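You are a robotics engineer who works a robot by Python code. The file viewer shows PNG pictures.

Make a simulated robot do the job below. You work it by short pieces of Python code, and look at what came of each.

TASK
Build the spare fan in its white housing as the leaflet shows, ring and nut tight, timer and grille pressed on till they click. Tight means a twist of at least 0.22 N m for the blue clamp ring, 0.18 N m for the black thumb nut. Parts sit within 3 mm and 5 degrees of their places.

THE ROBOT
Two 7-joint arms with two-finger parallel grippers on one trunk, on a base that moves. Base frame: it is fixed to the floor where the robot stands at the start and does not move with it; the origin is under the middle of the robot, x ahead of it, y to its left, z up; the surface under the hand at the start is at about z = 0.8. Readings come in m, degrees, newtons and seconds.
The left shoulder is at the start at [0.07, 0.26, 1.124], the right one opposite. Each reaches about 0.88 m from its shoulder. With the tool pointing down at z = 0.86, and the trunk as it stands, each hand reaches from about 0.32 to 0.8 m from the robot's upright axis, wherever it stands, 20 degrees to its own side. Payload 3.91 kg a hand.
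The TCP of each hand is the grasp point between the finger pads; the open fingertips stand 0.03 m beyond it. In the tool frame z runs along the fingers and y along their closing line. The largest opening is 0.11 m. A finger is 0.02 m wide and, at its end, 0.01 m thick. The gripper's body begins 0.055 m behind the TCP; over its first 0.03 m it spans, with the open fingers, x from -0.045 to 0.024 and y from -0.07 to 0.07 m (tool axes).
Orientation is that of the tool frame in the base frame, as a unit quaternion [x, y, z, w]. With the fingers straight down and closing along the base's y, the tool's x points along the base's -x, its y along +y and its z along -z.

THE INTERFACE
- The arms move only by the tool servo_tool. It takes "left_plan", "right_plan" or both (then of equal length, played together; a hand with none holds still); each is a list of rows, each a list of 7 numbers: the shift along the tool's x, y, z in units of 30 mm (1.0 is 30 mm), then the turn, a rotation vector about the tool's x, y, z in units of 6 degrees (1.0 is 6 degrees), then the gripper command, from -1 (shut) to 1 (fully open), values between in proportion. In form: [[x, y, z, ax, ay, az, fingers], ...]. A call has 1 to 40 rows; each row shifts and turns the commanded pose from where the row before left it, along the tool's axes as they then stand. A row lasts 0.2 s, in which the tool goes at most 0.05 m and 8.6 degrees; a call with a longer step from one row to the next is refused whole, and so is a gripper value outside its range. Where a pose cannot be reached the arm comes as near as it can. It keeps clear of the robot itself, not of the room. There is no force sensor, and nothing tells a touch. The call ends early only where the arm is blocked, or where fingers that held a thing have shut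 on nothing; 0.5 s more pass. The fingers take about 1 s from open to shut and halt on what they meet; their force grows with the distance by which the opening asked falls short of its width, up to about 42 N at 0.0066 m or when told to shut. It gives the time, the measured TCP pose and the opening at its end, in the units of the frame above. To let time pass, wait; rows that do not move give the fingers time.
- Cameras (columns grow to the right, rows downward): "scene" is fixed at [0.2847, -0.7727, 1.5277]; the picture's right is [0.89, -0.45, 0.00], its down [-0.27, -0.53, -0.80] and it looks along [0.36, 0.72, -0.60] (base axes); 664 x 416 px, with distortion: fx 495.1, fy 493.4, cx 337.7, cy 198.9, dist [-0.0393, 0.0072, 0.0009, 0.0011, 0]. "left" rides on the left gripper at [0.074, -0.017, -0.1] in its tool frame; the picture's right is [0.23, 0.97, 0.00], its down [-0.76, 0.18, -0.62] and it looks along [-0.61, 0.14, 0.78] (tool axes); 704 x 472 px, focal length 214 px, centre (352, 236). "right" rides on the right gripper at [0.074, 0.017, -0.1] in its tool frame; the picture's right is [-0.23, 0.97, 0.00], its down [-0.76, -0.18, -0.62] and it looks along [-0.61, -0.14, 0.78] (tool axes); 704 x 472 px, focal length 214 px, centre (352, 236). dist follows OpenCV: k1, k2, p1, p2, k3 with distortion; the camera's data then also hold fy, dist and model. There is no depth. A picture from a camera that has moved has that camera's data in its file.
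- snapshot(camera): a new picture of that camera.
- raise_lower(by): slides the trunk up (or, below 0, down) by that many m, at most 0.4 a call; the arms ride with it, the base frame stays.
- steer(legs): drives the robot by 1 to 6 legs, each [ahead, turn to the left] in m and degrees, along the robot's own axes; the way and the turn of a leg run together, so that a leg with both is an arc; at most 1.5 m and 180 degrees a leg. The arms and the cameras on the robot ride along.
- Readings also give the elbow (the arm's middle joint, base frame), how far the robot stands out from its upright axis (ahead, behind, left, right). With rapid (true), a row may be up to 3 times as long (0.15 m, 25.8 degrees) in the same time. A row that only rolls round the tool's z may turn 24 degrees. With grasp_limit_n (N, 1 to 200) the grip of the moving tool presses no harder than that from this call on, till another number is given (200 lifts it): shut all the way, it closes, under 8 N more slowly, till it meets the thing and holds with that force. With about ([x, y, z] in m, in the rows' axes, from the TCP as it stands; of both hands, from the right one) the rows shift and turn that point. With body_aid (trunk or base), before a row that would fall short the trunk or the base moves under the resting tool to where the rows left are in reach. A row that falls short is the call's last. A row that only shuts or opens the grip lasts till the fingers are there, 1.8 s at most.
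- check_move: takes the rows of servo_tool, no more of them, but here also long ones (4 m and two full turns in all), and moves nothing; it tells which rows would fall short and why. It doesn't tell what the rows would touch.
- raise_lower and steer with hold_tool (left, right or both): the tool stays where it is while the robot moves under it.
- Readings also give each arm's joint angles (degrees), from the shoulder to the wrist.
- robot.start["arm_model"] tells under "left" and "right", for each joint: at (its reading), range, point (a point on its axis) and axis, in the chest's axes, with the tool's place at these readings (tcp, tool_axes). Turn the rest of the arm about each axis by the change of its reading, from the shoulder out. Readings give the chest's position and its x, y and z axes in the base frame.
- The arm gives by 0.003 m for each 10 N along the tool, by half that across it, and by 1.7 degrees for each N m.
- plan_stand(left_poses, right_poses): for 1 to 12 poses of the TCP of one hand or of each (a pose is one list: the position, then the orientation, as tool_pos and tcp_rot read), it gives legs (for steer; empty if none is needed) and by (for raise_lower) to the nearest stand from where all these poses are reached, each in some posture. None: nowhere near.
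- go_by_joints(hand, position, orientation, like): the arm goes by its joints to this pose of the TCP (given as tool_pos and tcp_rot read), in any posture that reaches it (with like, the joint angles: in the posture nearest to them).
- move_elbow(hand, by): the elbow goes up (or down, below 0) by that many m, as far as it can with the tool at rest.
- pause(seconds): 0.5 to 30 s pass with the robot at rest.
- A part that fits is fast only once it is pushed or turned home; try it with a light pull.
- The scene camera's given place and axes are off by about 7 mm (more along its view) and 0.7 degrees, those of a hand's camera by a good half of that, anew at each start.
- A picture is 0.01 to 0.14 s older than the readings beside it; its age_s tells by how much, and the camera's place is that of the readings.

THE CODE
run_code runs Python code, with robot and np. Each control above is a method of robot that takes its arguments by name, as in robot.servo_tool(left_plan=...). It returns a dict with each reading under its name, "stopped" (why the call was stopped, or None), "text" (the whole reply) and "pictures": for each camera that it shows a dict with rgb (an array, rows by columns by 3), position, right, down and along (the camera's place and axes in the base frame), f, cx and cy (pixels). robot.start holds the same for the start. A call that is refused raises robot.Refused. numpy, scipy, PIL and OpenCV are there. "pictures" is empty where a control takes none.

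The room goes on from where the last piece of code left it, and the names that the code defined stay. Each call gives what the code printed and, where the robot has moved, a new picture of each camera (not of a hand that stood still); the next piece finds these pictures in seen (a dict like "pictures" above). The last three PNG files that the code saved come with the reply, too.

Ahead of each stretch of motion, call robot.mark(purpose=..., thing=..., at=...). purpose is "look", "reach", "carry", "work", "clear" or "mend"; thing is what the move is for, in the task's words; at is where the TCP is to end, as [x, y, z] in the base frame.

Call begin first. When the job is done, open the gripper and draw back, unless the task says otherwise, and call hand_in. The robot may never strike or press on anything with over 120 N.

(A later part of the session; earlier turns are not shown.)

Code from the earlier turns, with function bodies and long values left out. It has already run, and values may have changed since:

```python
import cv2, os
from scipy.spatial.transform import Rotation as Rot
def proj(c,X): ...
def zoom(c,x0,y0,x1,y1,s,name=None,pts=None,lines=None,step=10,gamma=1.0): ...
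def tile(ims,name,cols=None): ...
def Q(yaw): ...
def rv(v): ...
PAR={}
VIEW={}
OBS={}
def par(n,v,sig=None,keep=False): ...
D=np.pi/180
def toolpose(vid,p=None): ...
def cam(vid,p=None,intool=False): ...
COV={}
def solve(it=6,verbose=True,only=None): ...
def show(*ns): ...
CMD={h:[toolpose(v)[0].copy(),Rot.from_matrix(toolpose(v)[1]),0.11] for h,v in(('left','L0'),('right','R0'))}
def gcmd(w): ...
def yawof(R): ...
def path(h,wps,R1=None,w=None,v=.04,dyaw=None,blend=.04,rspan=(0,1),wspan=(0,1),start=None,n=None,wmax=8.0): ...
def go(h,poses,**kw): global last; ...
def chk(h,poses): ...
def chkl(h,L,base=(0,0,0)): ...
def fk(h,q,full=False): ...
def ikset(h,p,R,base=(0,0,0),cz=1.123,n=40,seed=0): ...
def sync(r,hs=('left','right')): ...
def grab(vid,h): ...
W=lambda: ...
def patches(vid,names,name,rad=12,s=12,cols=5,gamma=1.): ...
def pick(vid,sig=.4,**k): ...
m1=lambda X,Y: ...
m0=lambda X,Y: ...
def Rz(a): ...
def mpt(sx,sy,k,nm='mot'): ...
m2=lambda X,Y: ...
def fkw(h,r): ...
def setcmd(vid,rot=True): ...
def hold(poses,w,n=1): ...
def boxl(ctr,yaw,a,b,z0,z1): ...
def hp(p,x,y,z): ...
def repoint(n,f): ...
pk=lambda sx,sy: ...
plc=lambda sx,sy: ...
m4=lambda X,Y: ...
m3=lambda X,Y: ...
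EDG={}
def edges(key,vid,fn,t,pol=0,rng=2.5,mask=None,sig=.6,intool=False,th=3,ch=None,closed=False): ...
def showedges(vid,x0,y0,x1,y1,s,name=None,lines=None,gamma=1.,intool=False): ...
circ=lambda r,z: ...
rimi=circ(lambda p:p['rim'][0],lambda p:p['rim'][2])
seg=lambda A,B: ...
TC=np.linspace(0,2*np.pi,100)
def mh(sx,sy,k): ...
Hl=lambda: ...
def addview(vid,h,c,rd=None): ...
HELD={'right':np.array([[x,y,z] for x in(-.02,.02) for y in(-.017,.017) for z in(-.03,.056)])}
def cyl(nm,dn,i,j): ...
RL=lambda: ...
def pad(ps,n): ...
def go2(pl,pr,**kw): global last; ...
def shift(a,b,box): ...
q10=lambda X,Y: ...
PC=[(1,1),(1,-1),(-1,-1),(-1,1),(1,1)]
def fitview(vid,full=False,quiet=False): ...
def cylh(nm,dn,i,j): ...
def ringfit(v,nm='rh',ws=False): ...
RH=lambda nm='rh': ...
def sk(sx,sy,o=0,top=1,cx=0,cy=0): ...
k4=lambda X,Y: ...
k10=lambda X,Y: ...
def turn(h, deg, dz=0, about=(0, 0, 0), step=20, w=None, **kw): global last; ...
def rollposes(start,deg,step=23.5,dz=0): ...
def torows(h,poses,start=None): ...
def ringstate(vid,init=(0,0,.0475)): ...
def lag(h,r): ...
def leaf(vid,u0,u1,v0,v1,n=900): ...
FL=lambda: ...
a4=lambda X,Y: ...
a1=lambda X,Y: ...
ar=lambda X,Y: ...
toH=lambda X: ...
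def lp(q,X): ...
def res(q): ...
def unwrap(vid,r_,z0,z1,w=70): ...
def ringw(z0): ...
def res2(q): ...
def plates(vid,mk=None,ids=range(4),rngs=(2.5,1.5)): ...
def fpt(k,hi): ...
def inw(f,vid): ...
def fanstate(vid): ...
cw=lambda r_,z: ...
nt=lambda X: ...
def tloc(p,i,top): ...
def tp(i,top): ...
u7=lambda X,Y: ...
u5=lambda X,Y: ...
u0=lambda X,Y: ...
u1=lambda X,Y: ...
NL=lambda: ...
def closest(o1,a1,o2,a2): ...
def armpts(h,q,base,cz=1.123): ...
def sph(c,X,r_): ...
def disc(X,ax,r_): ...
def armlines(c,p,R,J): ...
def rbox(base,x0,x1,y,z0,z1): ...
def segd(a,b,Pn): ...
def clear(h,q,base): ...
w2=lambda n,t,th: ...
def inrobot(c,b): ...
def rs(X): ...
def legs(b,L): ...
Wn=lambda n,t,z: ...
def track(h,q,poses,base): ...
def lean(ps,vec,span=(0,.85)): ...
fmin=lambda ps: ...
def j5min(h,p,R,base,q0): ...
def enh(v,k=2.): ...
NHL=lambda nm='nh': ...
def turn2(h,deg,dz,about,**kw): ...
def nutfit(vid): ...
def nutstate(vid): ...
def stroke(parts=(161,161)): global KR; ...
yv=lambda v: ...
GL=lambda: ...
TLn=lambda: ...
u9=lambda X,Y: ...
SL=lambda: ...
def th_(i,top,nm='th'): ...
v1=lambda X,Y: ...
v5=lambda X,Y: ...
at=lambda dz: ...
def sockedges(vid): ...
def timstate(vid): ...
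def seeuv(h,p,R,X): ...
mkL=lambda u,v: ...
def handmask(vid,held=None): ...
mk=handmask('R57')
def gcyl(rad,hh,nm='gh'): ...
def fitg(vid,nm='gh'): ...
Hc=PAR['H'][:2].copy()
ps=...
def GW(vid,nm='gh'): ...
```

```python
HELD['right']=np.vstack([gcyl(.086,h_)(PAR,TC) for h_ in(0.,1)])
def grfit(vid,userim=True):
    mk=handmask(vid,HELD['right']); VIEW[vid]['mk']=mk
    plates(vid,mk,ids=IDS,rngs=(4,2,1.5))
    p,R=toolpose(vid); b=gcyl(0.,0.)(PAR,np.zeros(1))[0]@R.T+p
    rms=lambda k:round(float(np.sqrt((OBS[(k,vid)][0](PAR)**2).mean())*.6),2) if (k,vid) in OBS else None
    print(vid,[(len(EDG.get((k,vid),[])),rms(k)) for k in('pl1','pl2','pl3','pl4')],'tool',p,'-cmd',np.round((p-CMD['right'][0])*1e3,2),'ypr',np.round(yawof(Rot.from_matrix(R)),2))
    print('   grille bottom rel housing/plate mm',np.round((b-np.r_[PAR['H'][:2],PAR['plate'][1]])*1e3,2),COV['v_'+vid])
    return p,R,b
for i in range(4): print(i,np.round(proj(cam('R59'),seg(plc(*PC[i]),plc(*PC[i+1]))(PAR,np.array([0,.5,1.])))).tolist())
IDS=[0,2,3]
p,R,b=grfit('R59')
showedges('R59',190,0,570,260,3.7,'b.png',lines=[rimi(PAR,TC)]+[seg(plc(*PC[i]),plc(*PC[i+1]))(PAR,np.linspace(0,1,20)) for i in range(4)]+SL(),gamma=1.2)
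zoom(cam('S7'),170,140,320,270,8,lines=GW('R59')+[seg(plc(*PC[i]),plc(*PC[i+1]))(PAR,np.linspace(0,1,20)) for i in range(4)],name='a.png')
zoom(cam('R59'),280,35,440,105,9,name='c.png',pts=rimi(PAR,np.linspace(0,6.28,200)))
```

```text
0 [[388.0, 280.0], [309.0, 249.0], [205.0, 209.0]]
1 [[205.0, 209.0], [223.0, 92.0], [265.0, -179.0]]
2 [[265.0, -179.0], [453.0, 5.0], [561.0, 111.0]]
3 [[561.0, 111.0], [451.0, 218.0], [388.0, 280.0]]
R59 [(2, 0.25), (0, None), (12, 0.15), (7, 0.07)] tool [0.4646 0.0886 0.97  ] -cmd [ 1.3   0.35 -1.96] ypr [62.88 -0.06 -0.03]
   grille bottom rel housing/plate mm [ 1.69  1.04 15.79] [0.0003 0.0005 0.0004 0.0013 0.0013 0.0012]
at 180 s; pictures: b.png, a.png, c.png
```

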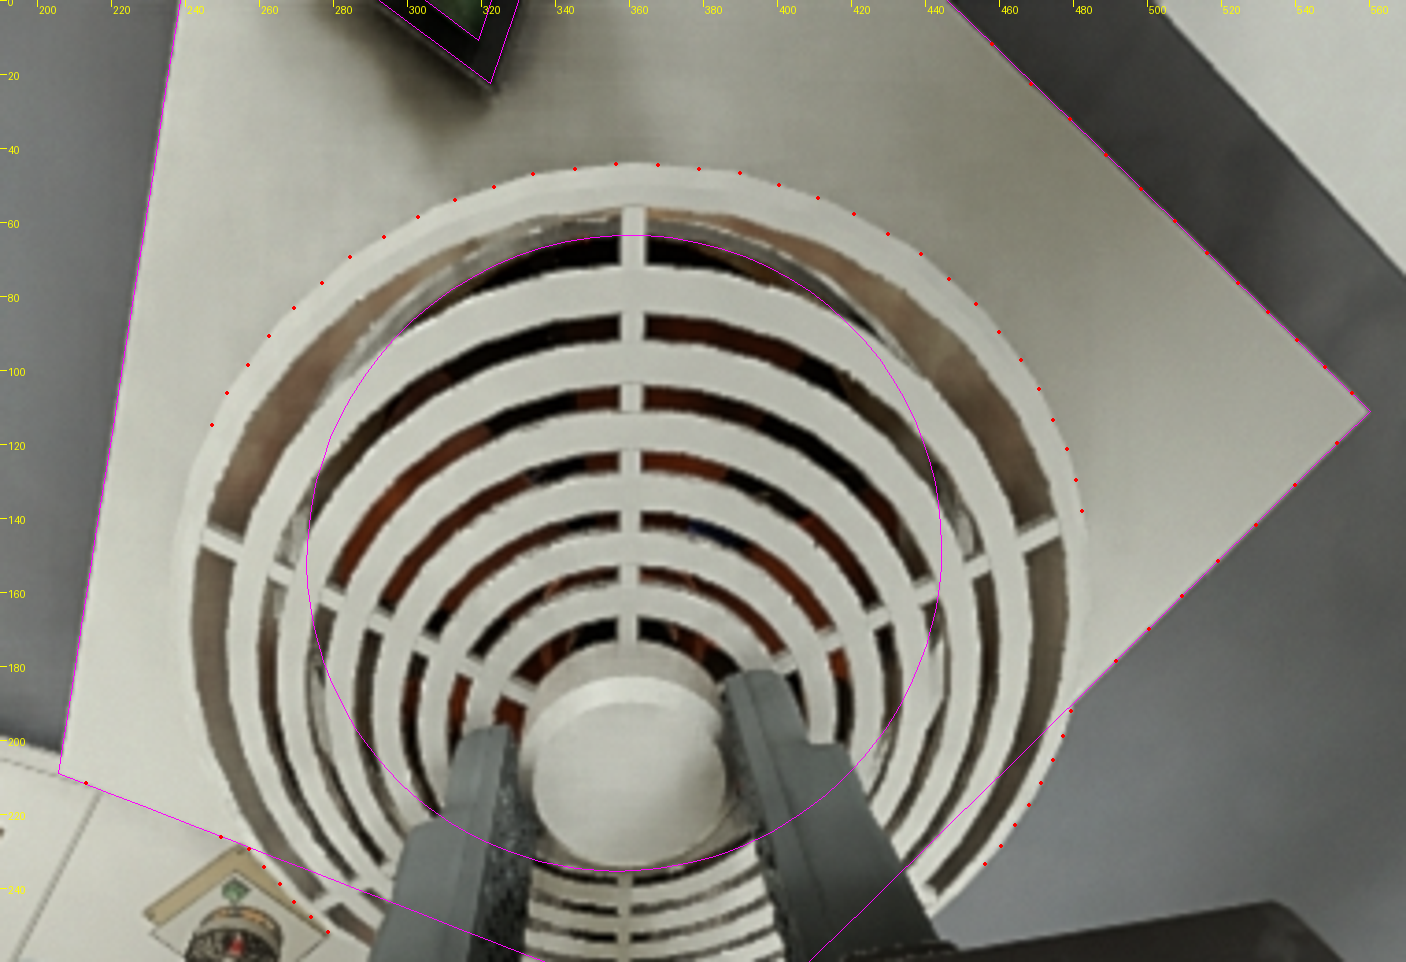

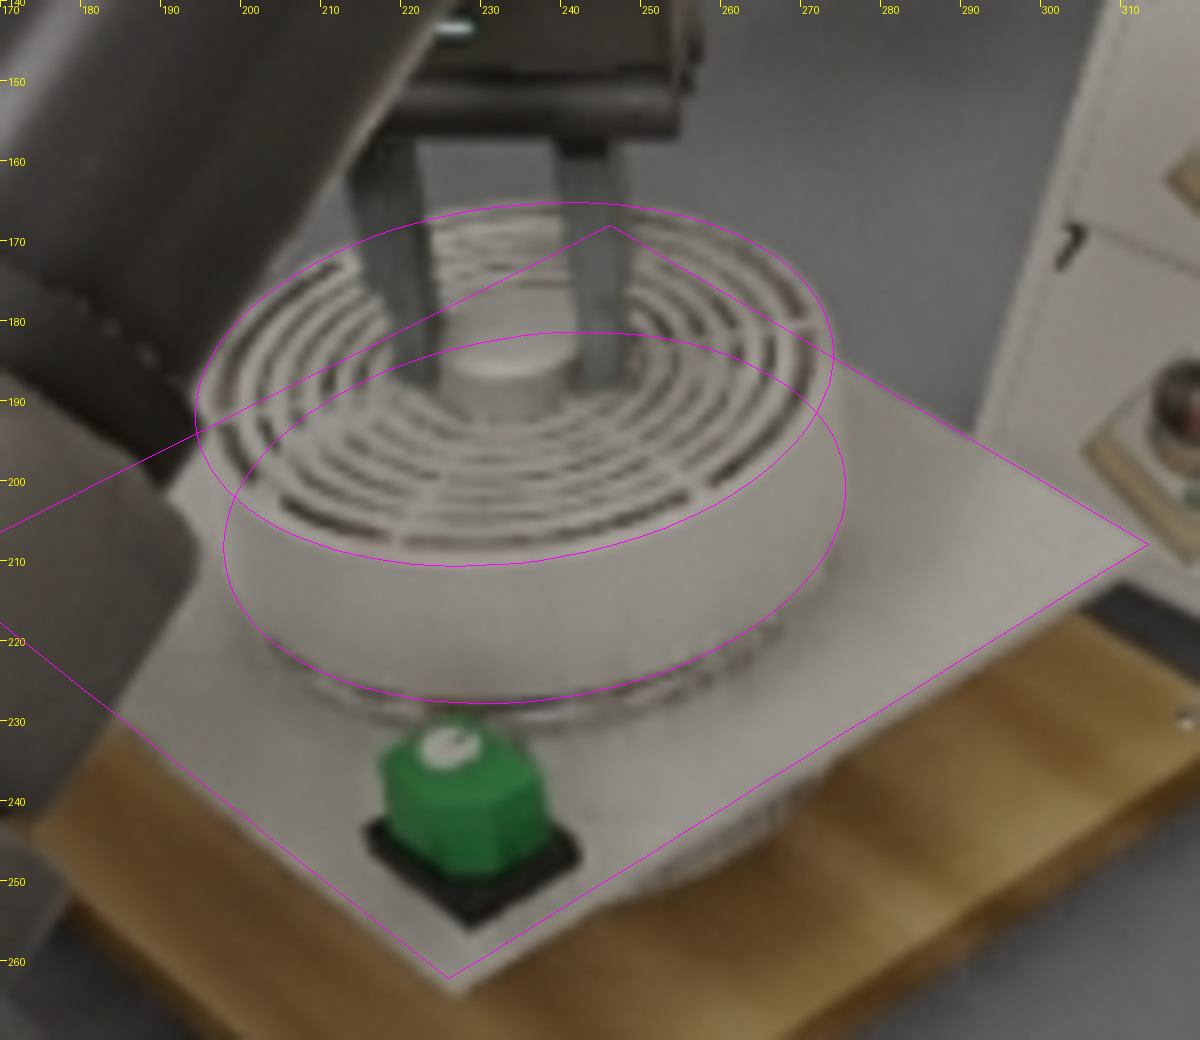

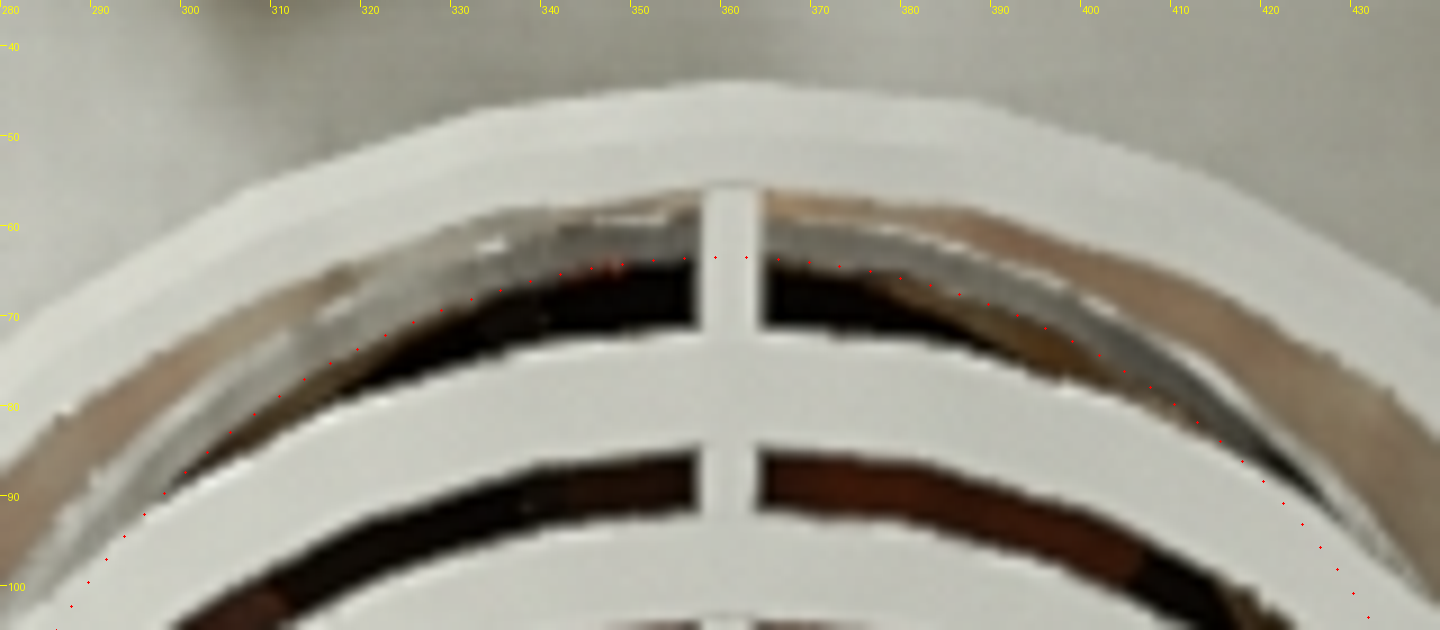

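```python
OBS.pop(('pl1','R59'),None); IDS=[1,2,3]
p,R,b=grfit('R59')
print(edges('rim','R59',rimi,np.linspace(0,6.283,200),pol=-1,mask=lambda u,v:(v<88)&(((u>301)&(u<355))|((u>366)&(u<376))),rng=2,th=8))
solve(3,False,only=['v_R59']); p,R,b=grfit('R59'); print(np.round(OBS[('rim','R59')][0](PAR)*.6,2))
solve(); p,R,b=grfit('R59'); show('gh','grd','H','rim','plate')
circ=lambda r_,z_:np.c_[PAR['H'][0]+r_*np.cos(TF),PAR['H'][1]+r_*np.sin(TF),z_+0*TF]
TF=np.linspace(0,6.283,300)
gi=gcyl(.0795,0.)(PAR,TF)@R.T+p
_=tile([zoom(cam('R59'),280,45,440,105,9,pts=np.vstack([circ(.0748,.885),circ(.078,.885)])),zoom(cam('R59'),280,45,440,105,9,pts=gi)],'a.png',1)
_=tile([zoom(cam('R59'),245,110,300,215,9,pts=np.vstack([circ(.0748,.885),gi])),zoom(cam('R59'),415,110,470,215,9,pts=np.vstack([circ(.0748,.885),gi]))],'b.png')
```

```text
R59 [(2, None), (18, 0.09), (12, 0.11), (7, 0.08)] tool [0.4646 0.0886 0.97  ] -cmd [ 1.29  0.28 -2.02] ypr [62.85 -0.05 -0.02]
   grille bottom rel housing/plate mm [ 1.67  0.98 15.73] [0.0002 0.0002 0.0003 0.0014 0.0013 0.0011]
20
R59 [(2, None), (18, 0.09), (12, 0.12), (7, 0.09)] tool [0.4646 0.0885 0.9699] -cmd [ 1.21  0.21 -2.13] ypr [62.83 -0.06 -0.02]
   grille bottom rel housing/plate mm [ 1.6   0.92 15.62] [0.0002 0.0002 0.0002 0.0013 0.0013 0.001 ]
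[-0.53 -0.53  0.37 -0.03 -0.13 -0.14 -0.24 -0.14  0.15 -0.55 -0.05 -0.06 -0.16 -0.17  0.13  0.22  0.22  0.21  0.31  0.4 ]
chi 0.4982424995534859 7131
R59 [(2, None), (18, 0.09), (12, 0.12), (7, 0.09)] tool [0.4646 0.0885 0.9699] -cmd [ 1.22  0.23 -2.14] ypr [62.83 -0.06 -0.02]
   grille bottom rel housing/plate mm [ 1.59  0.92 15.61] [0.0002 0.0002 0.0002 0.0013 0.0013 0.001 ]
gh [-0.0007  0.      0.0326 -0.0012 -0.0024] +- [0.0002 0.0001 0.0006 0.0025 0.0042]
grd [0.0835 0.0445 0.0205 0.0565 0.0791] +- [0.0002 0.0005 0.01   0.01   0.0002]
H [0.4634 0.0883 0.3595] +- [0.0001 0.0001 0.0007]
rim [0.0748 0.079  0.8851] +- [0.0001 1.     0.0005]
plate [0.1178 0.8772] +- [0.0001 0.0005]
at 180 s; pictures: a.png, b.png
```

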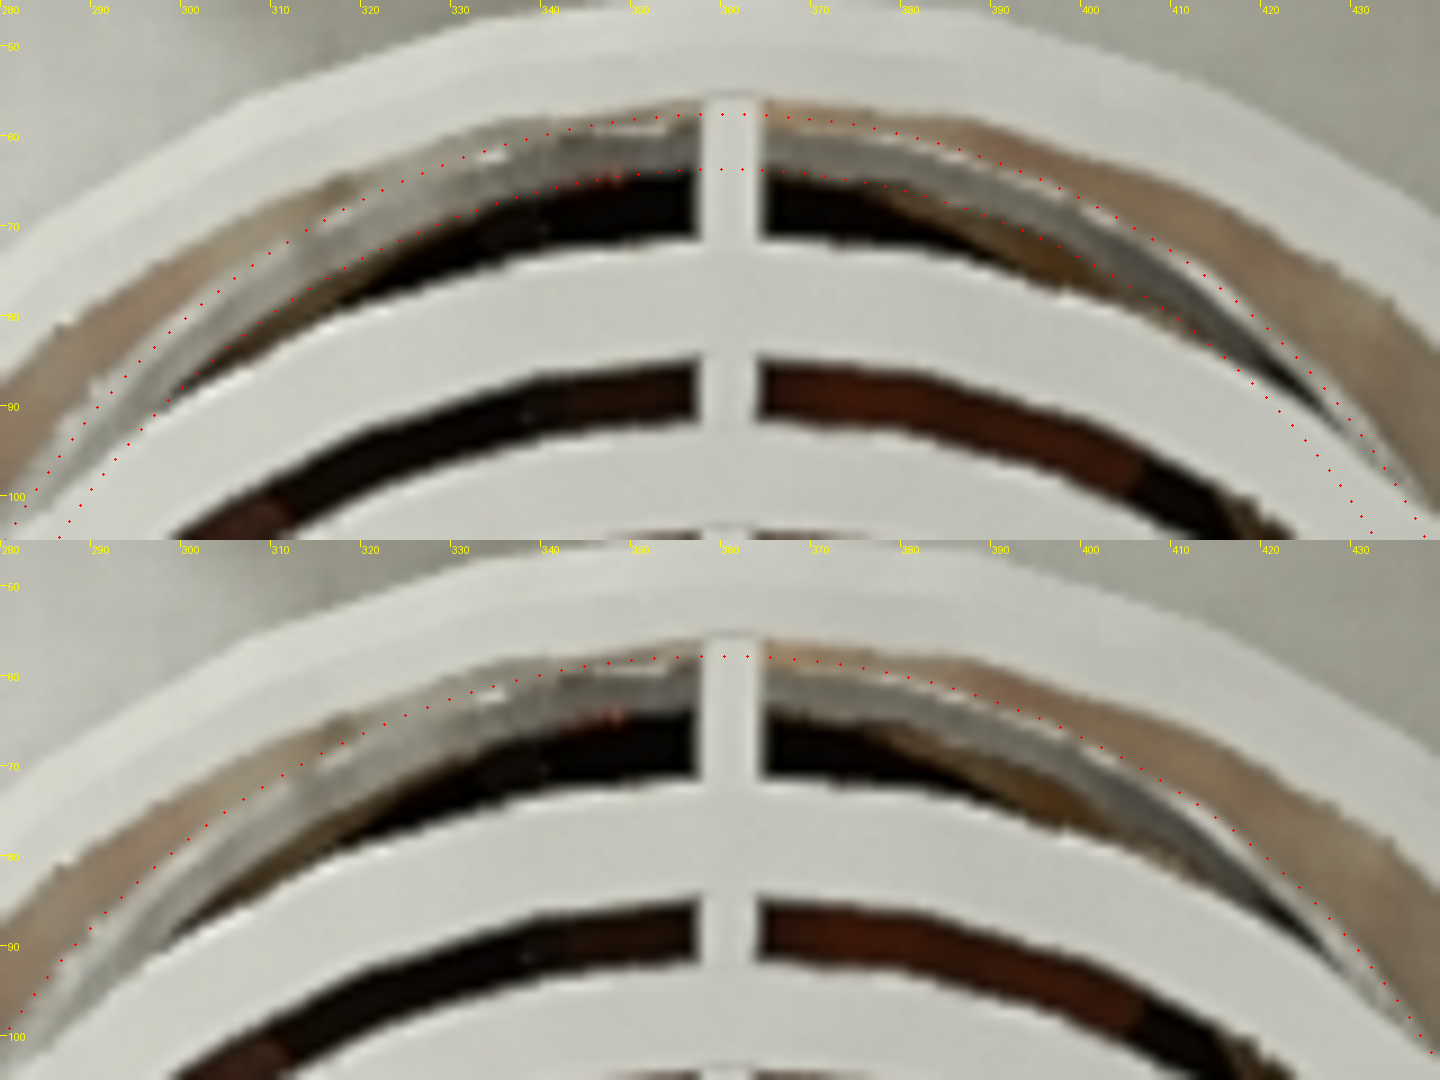

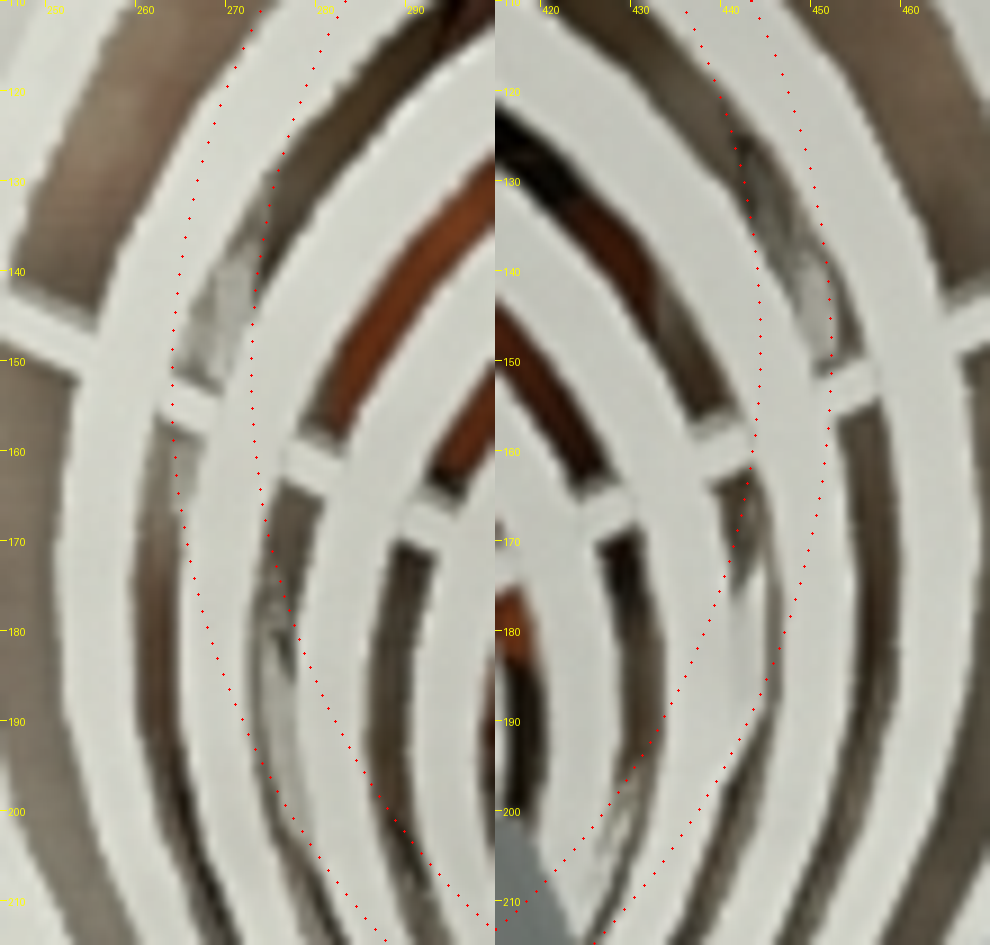

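```python
setcmd('R59'); Rg=Q(63.2); GB=gcyl(0.,0.)(PAR,np.zeros(1))[0]
atg=lambda dz:np.r_[PAR['H'][:2],PAR['plate'][1]+dz]-Rg.apply(GB)
print(atg(0))
r=go('right',path('right',[atg(.0098)],R1=Rg,v=.004))
grab('R60','right'); p,R,b=grfit('R60')
```

```text
cmd shift mm [ 1.2  0.2 -2.1]
[0.4631 0.0876 0.9542]
right t 180.7 pos [0.4638 0.0864 0.9643] ypr [63.34 -0.12 -0.2 ] | err mm [ 0.7 -1.2  0.3] deg [-0.2  -0.12  0.14] w 0.0384 j [122.0, -14.8, -105.5, 97.2, -61.9, 27.6, 149.4] stop None
R60 cam-vs-tcp mm [-1.9  1.2 -0.5] [ 0.19  0.1  -0.07]
R60 [(0, None), (18, 0.11), (13, 0.1), (8, 0.07)] tool [0.4624 0.087  0.9642] -cmd [-0.63 -0.6   0.11] ypr [63.31 -0.06 -0.1 ]
   grille bottom rel housing/plate mm [-0.55 -0.73  9.91] [0.0002 0.0002 0.0002 0.0013 0.0013 0.001 ]
at 181 s; pictures: scene, right
```

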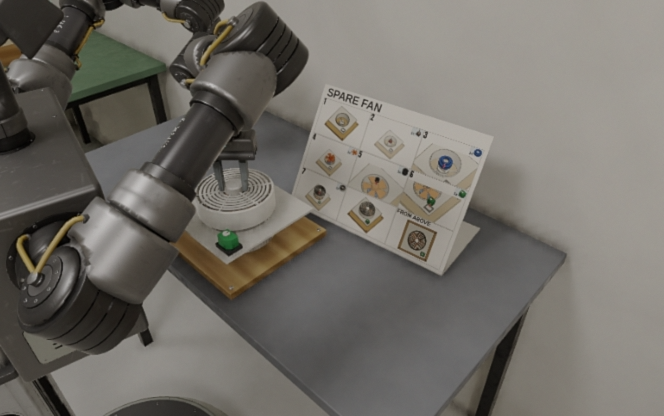

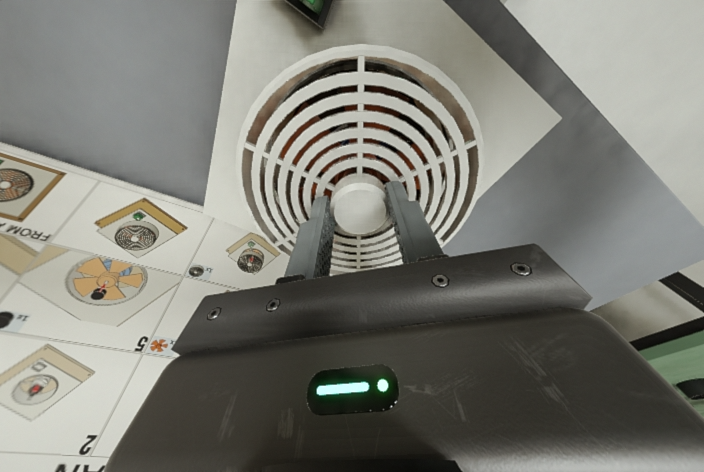

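```python
CMD['right'][0]=CMD['right'][0]+np.array([-.0004,-.00055,.0001])
r=go('right',[(atg(.009),Rg,0),(atg(.0075),Rg,0),(atg(.0055),Rg,0),(atg(.004),Rg,0)])
def grstate(vid):
    grab(vid,'right'); fitg(vid); return grfit(vid)
p,R,b=grstate('R61')
```

```text
right t 181.9 pos [0.4619 0.0877 0.9592] ypr [63.34 -0.06 -0.1 ] | err mm [-1.2  0.1  1. ] deg [-0.1  -0.06  0.14] w 0.0384 j [121.4, -15.1, -105.8, 97.2, -61.8, 27.0, 149.5] stop None
R61 cam-vs-tcp mm [0.4 0.6 0.4] [ 0.03 -0.   -0.07]
R61 44 [-0.67  0.01 32.56] [-0.02 -0.22] [0.     0.0001 0.0001 0.0021 0.0035]
R61 [(0, None), (17, 0.08), (13, 0.11), (8, 0.05)] tool [0.4623 0.0877 0.959 ] -cmd [-0.79  0.16  0.71] ypr [63.32 -0.06 -0.09]
   grille bottom rel housing/plate mm [-0.66  0.08  4.73] [0.0002 0.0002 0.0002 0.0013 0.0013 0.001 ]
at 182 s; pictures: scene, right
```

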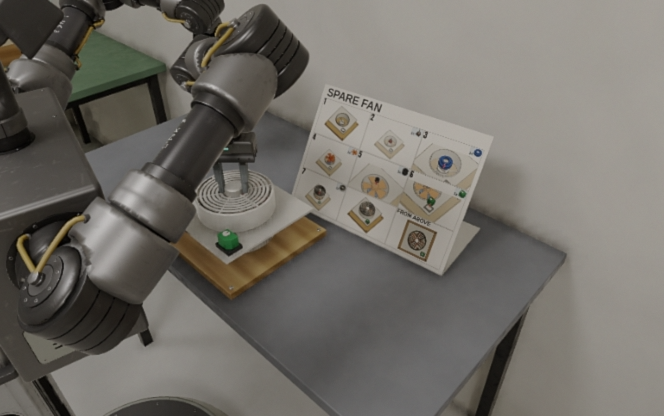

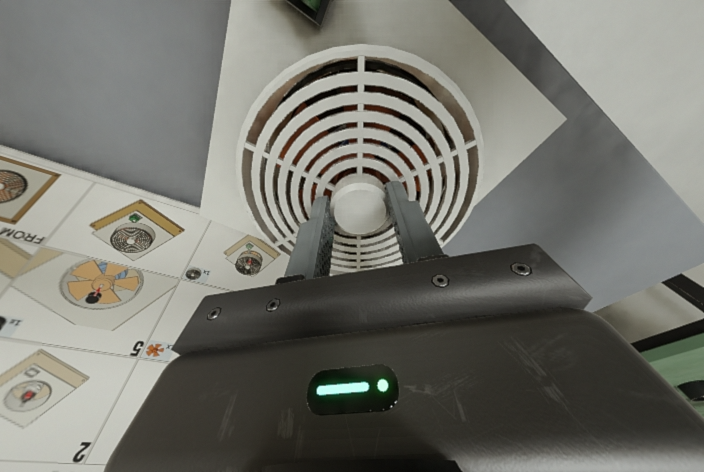

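```python
CMD['right'][0]=CMD['right'][0]+np.array([-.0005,0,.0003])
robot.mark(purpose="work", thing="grille", at=[float(x) for x in atg(0)])
r=go('right',path('right',[atg(-.0075)],v=.0025))
p,R,b=grstate('R62'); grab('L40','left'); grab('S8','scene')
zoom(cam('L40'),400,190,660,380,5,name='a.png',step=20)
zoom(cam('S8'),170,140,320,270,8,name='b.png')
```

```text
right t 183.4 pos [0.4618 0.0878 0.9538] ypr [63.34 -0.06 -0.1 ] | err mm [-1.3  0.2  7.1] deg [-0.1  -0.06  0.14] w 0.0384 j [120.7, -15.2, -106.2, 96.9, -61.7, 26.4, 149.3] stop None
R62 cam-vs-tcp mm [0.4 1.6 1.5] [ 0.12 -0.01 -0.02]
R62 42 [-0.66  0.01 32.59] [-0.04 -0.21] [0.     0.0001 0.0001 0.0019 0.0031]
R62 [(0, None), (16, 0.11), (12, 0.11), (9, 0.05)] tool [0.4628 0.0876 0.9544] -cmd [-0.24  0.03  7.66] ypr [63.31 -0.08 -0.06]
   grille bottom rel housing/plate mm [-0.09 -0.01  0.15] [0.0002 0.0002 0.0002 0.0013 0.0013 0.0011]
L40 cam-vs-tcp mm [ 0.2 -1.7 -1.6] [ 0.04 -0.03  0.08]
at 183 s; pictures: scene, right, a.png, b.png
```

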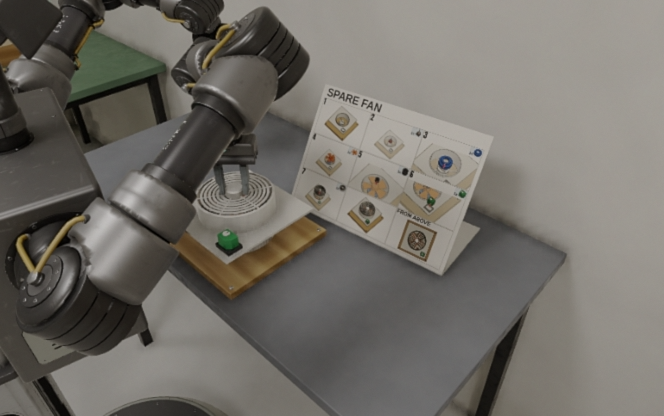

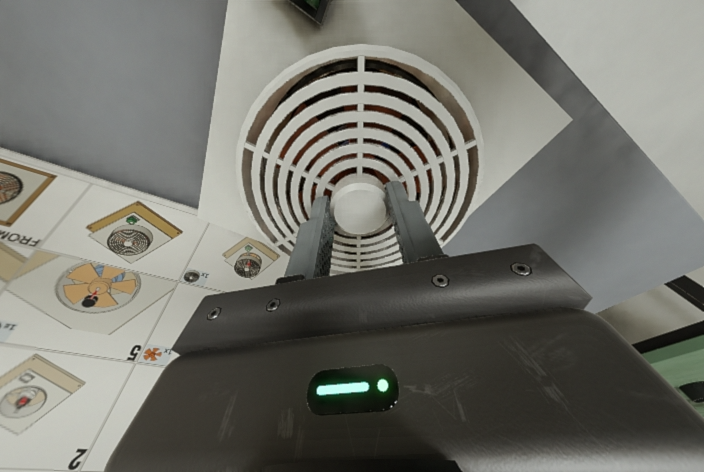

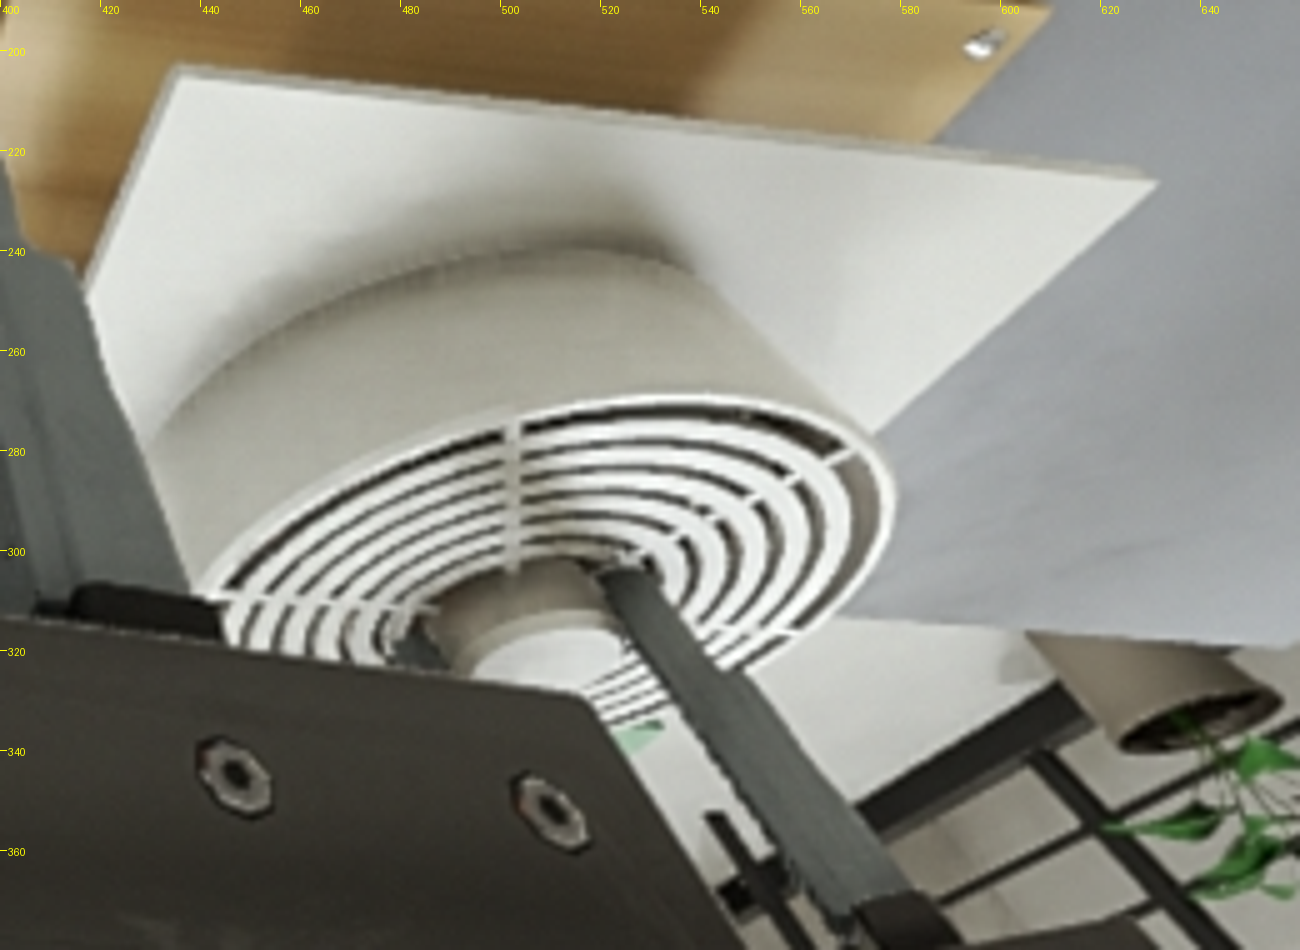

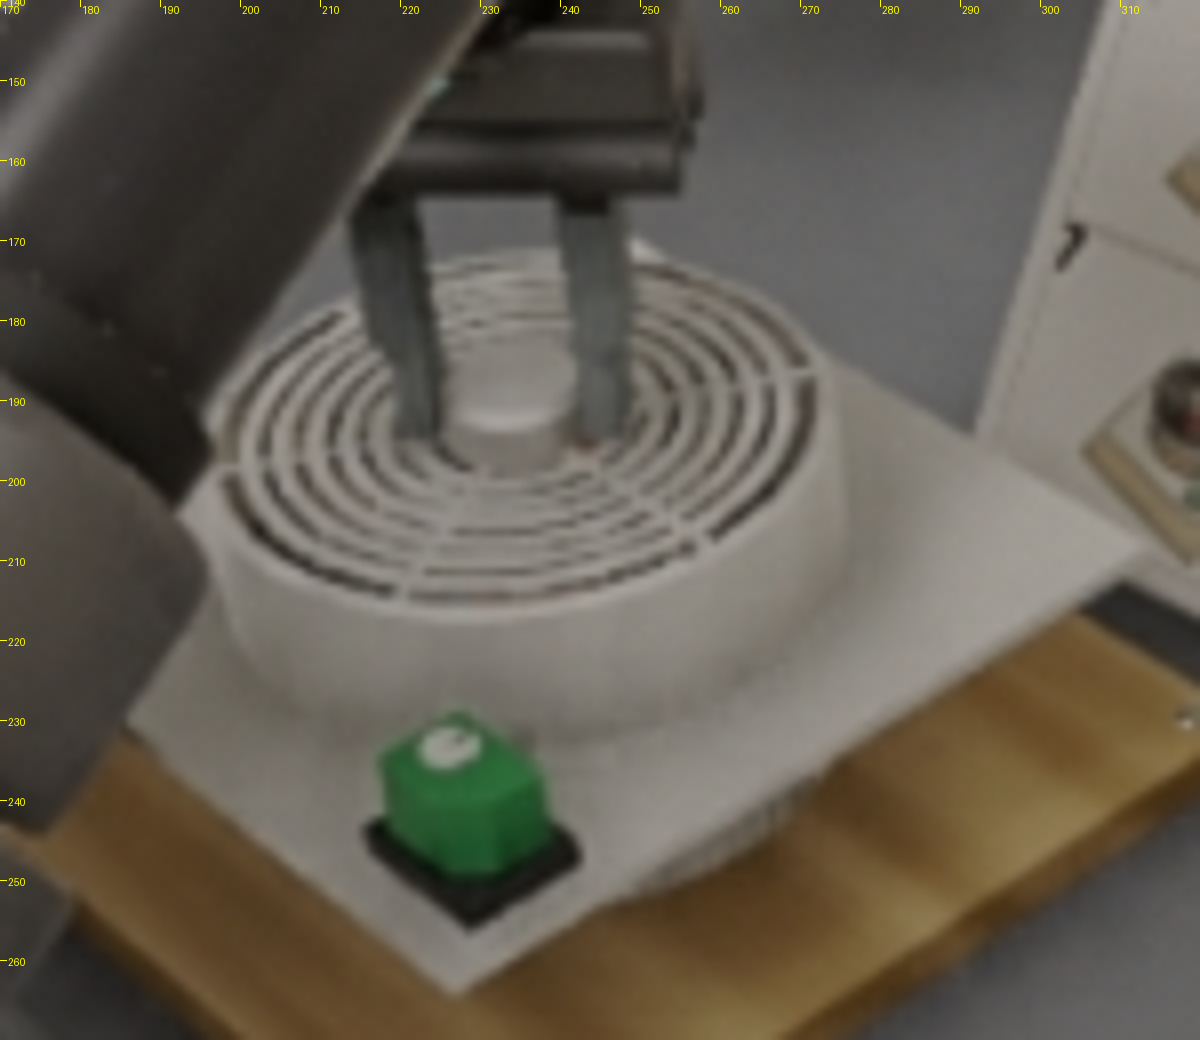

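```python
r=go('right',path('right',[atg(.0022)],v=.003))
p,R,b=grstate('R63')
```

```text
right t 184.7 pos [0.4618 0.0878 0.9538] ypr [63.34 -0.06 -0.1 ] | err mm [-1.3  0.2 -2.6] deg [-0.1  -0.06  0.14] w 0.0384 j [120.8, -15.0, -105.8, 97.4, -61.9, 26.2, 149.6] stop None
R63 cam-vs-tcp mm [0.3 1.5 1.5] [ 0.1  -0.01 -0.04]
R63 43 [-0.67  0.01 32.61] [-0.05 -0.2 ] [0.     0.0001 0.0001 0.0018 0.0028]
R63 [(0, None), (16, 0.07), (12, 0.14), (9, 0.05)] tool [0.4628 0.0876 0.9544] -cmd [-0.2   0.05 -2.04] ypr [63.3  -0.08 -0.07]
   grille bottom rel housing/plate mm [-0.07 -0.01  0.13] [0.0002 0.0002 0.0002 0.0013 0.0013 0.0011]
at 185 s; pictures: scene
```

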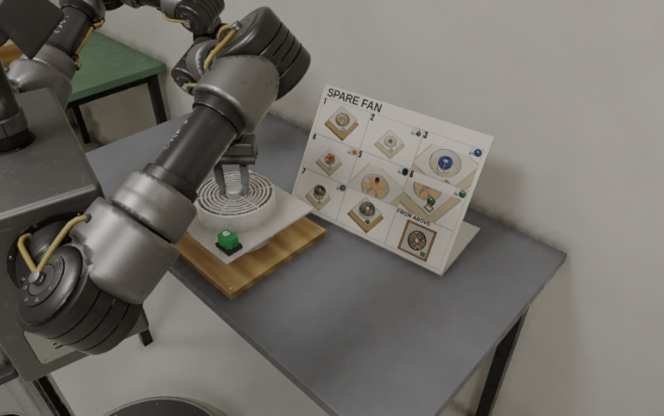

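```python
s0=atg(0.0); e=[.45,-.14,1.04]
ps=path('right',[[s0[0],s0[1],1.04],e],R1=Q(63),v=.035,start=[s0,Rg,.06],blend=.04)
full=[(s0,Rg,0),(s0,Rg,.06)]+ps
chk('right',full); print(fmin(ps))
if 'every row' in robot.check_move(right_plan=torows('right',full))['text']:
    robot.mark(purpose="clear", thing="grille", at=e)
    r=go('right',full); HELD['right']=None
    grab('R64','right'); grab('L41','left'); grab('S9','scene')
```

```text
13 rows: every row is in reach
0.17495953776732956
right t 188.1 pos [ 0.4505 -0.1417  1.0399] ypr [63.34 -0.06 -0.1 ] | err mm [ 0.5 -1.7 -0.1] deg [-0.1  -0.06  0.34] w 0.0602 j [131.9, 20.8, -99.7, 134.6, -65.0, 31.3, 152.2] stop None
R64 cam-vs-tcp mm [-0.3  1.3  1.4] [ 0.11  0.02 -0.04]
L41 cam-vs-tcp mm [-0.7 -0.9 -1.7] [-0.01 -0.11  0.  ]
at 188 s; pictures: scene, right
```

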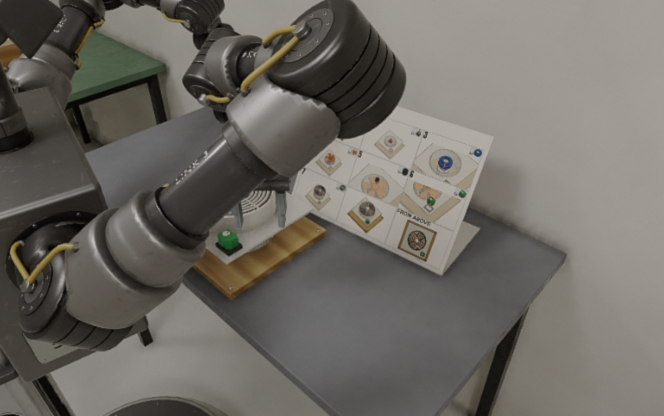

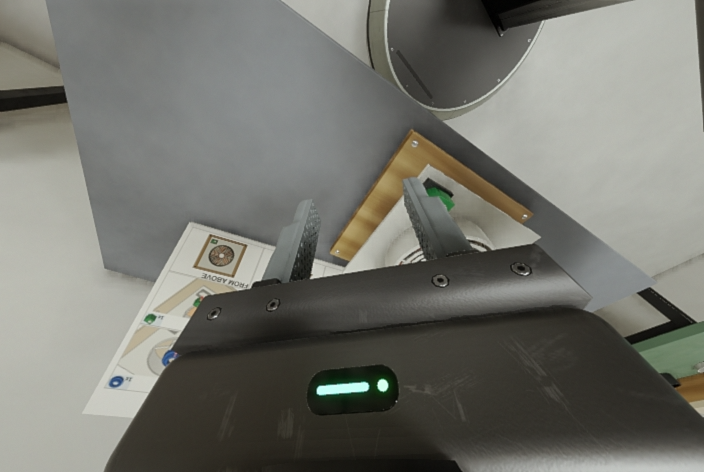

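```python
_=tile([zoom(cam('L40'),410,195,640,360,3.1,step=20),zoom(cam('L41'),410,195,640,360,3.1,step=20)],'a.png')
LL=[np.array([PAR[k] for k in('leafL','leafR','leafTR','leafTL','leafL')])]
_=tile([zoom(cam('S0'),160,70,510,310,2,lines=LL,step=50),zoom(cam('S9'),160,70,510,310,2,lines=LL,step=50),zoom(cam('S8'),195,218,265,266,10),zoom(cam('S9'),195,218,265,266,10)],'b.png',2)
_=tile([leaf('R59',.36,.66,.02,.31,700),leaf('S8',.36,.66,.02,.31,700)],'c.png')
```

```text
at 188 s; pictures: a.png, b.png, c.png
```

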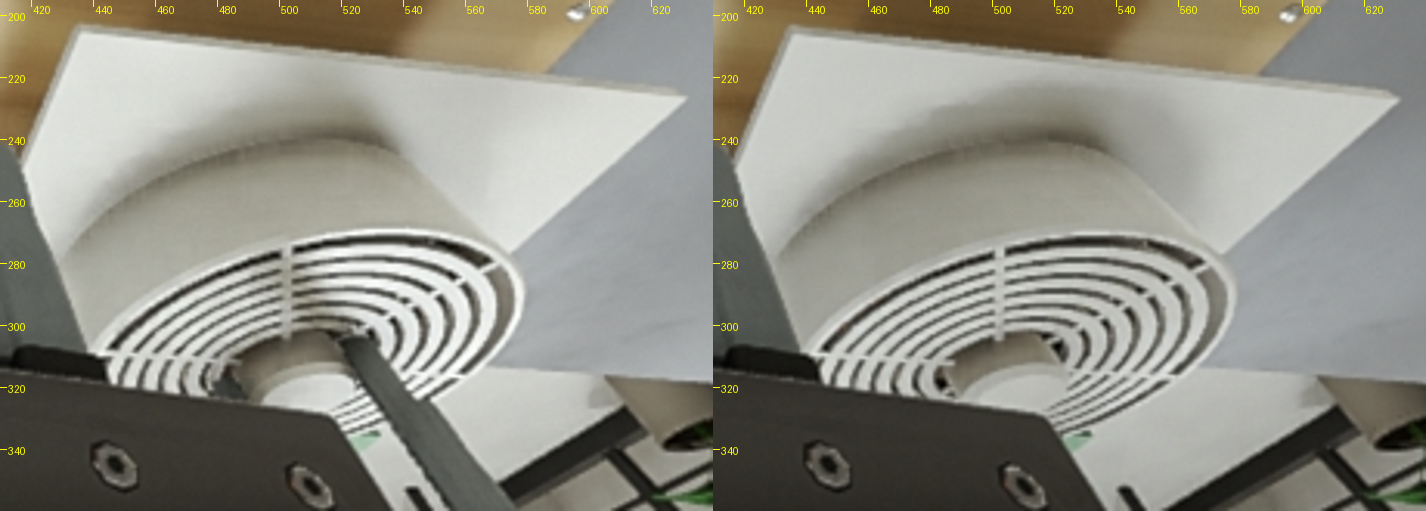

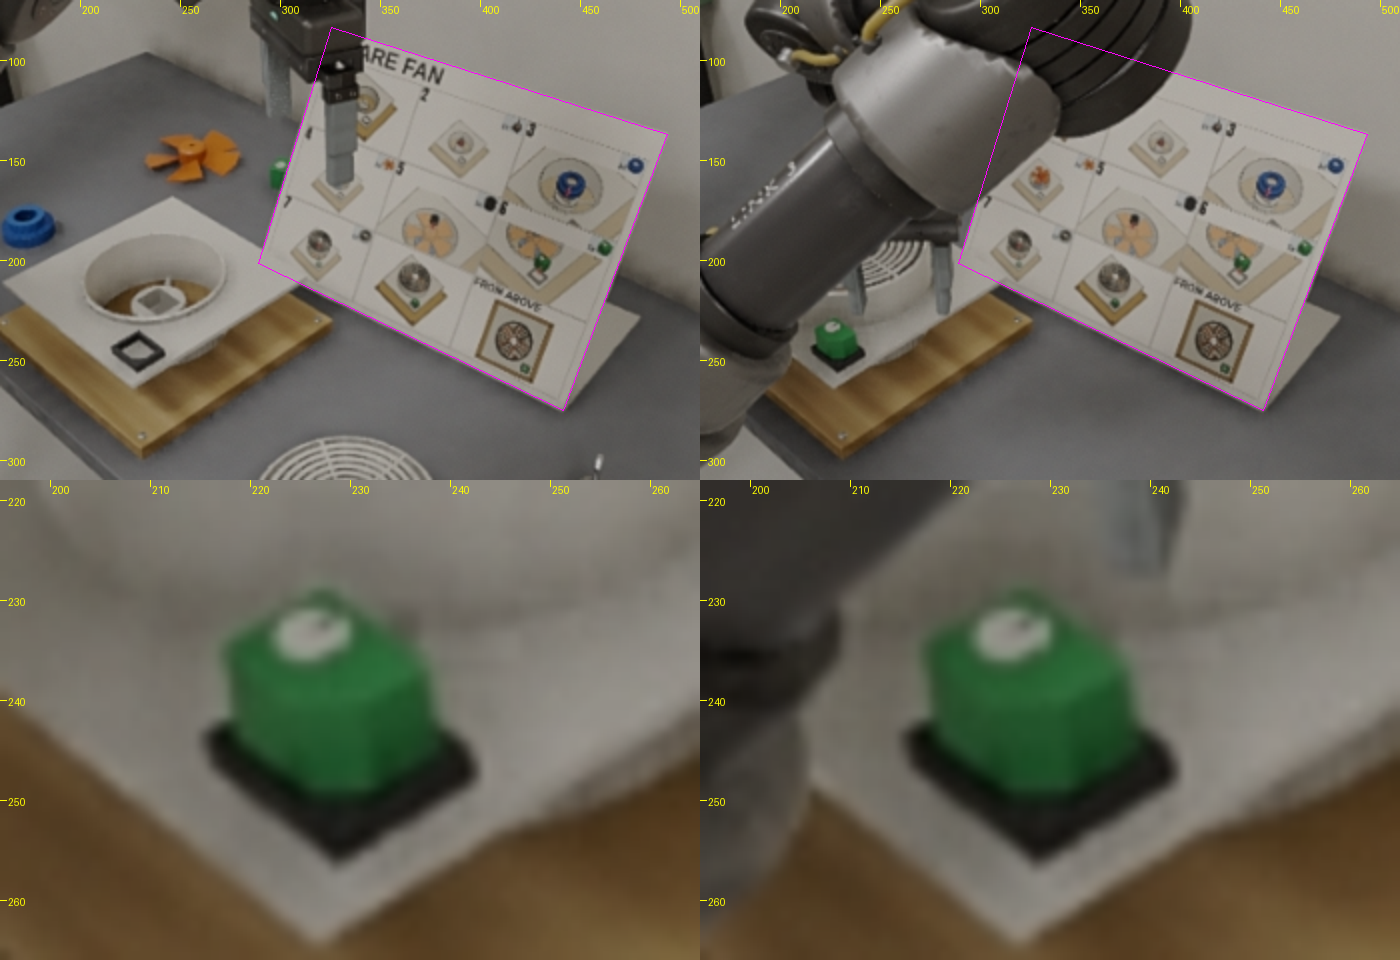

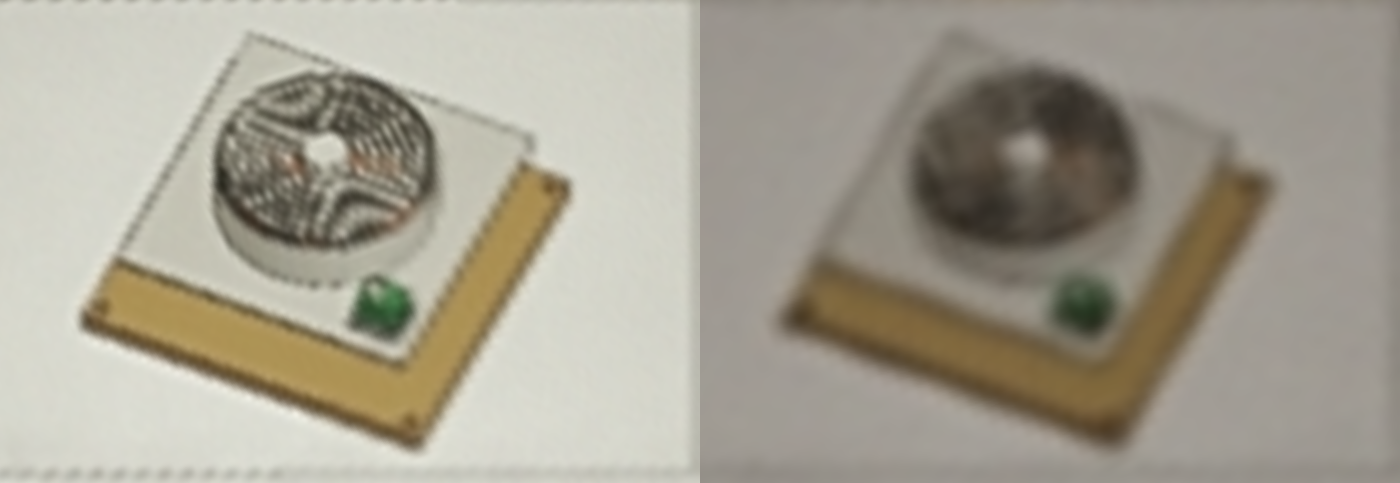

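Request:
hand_in()

```text
Handed in.
```

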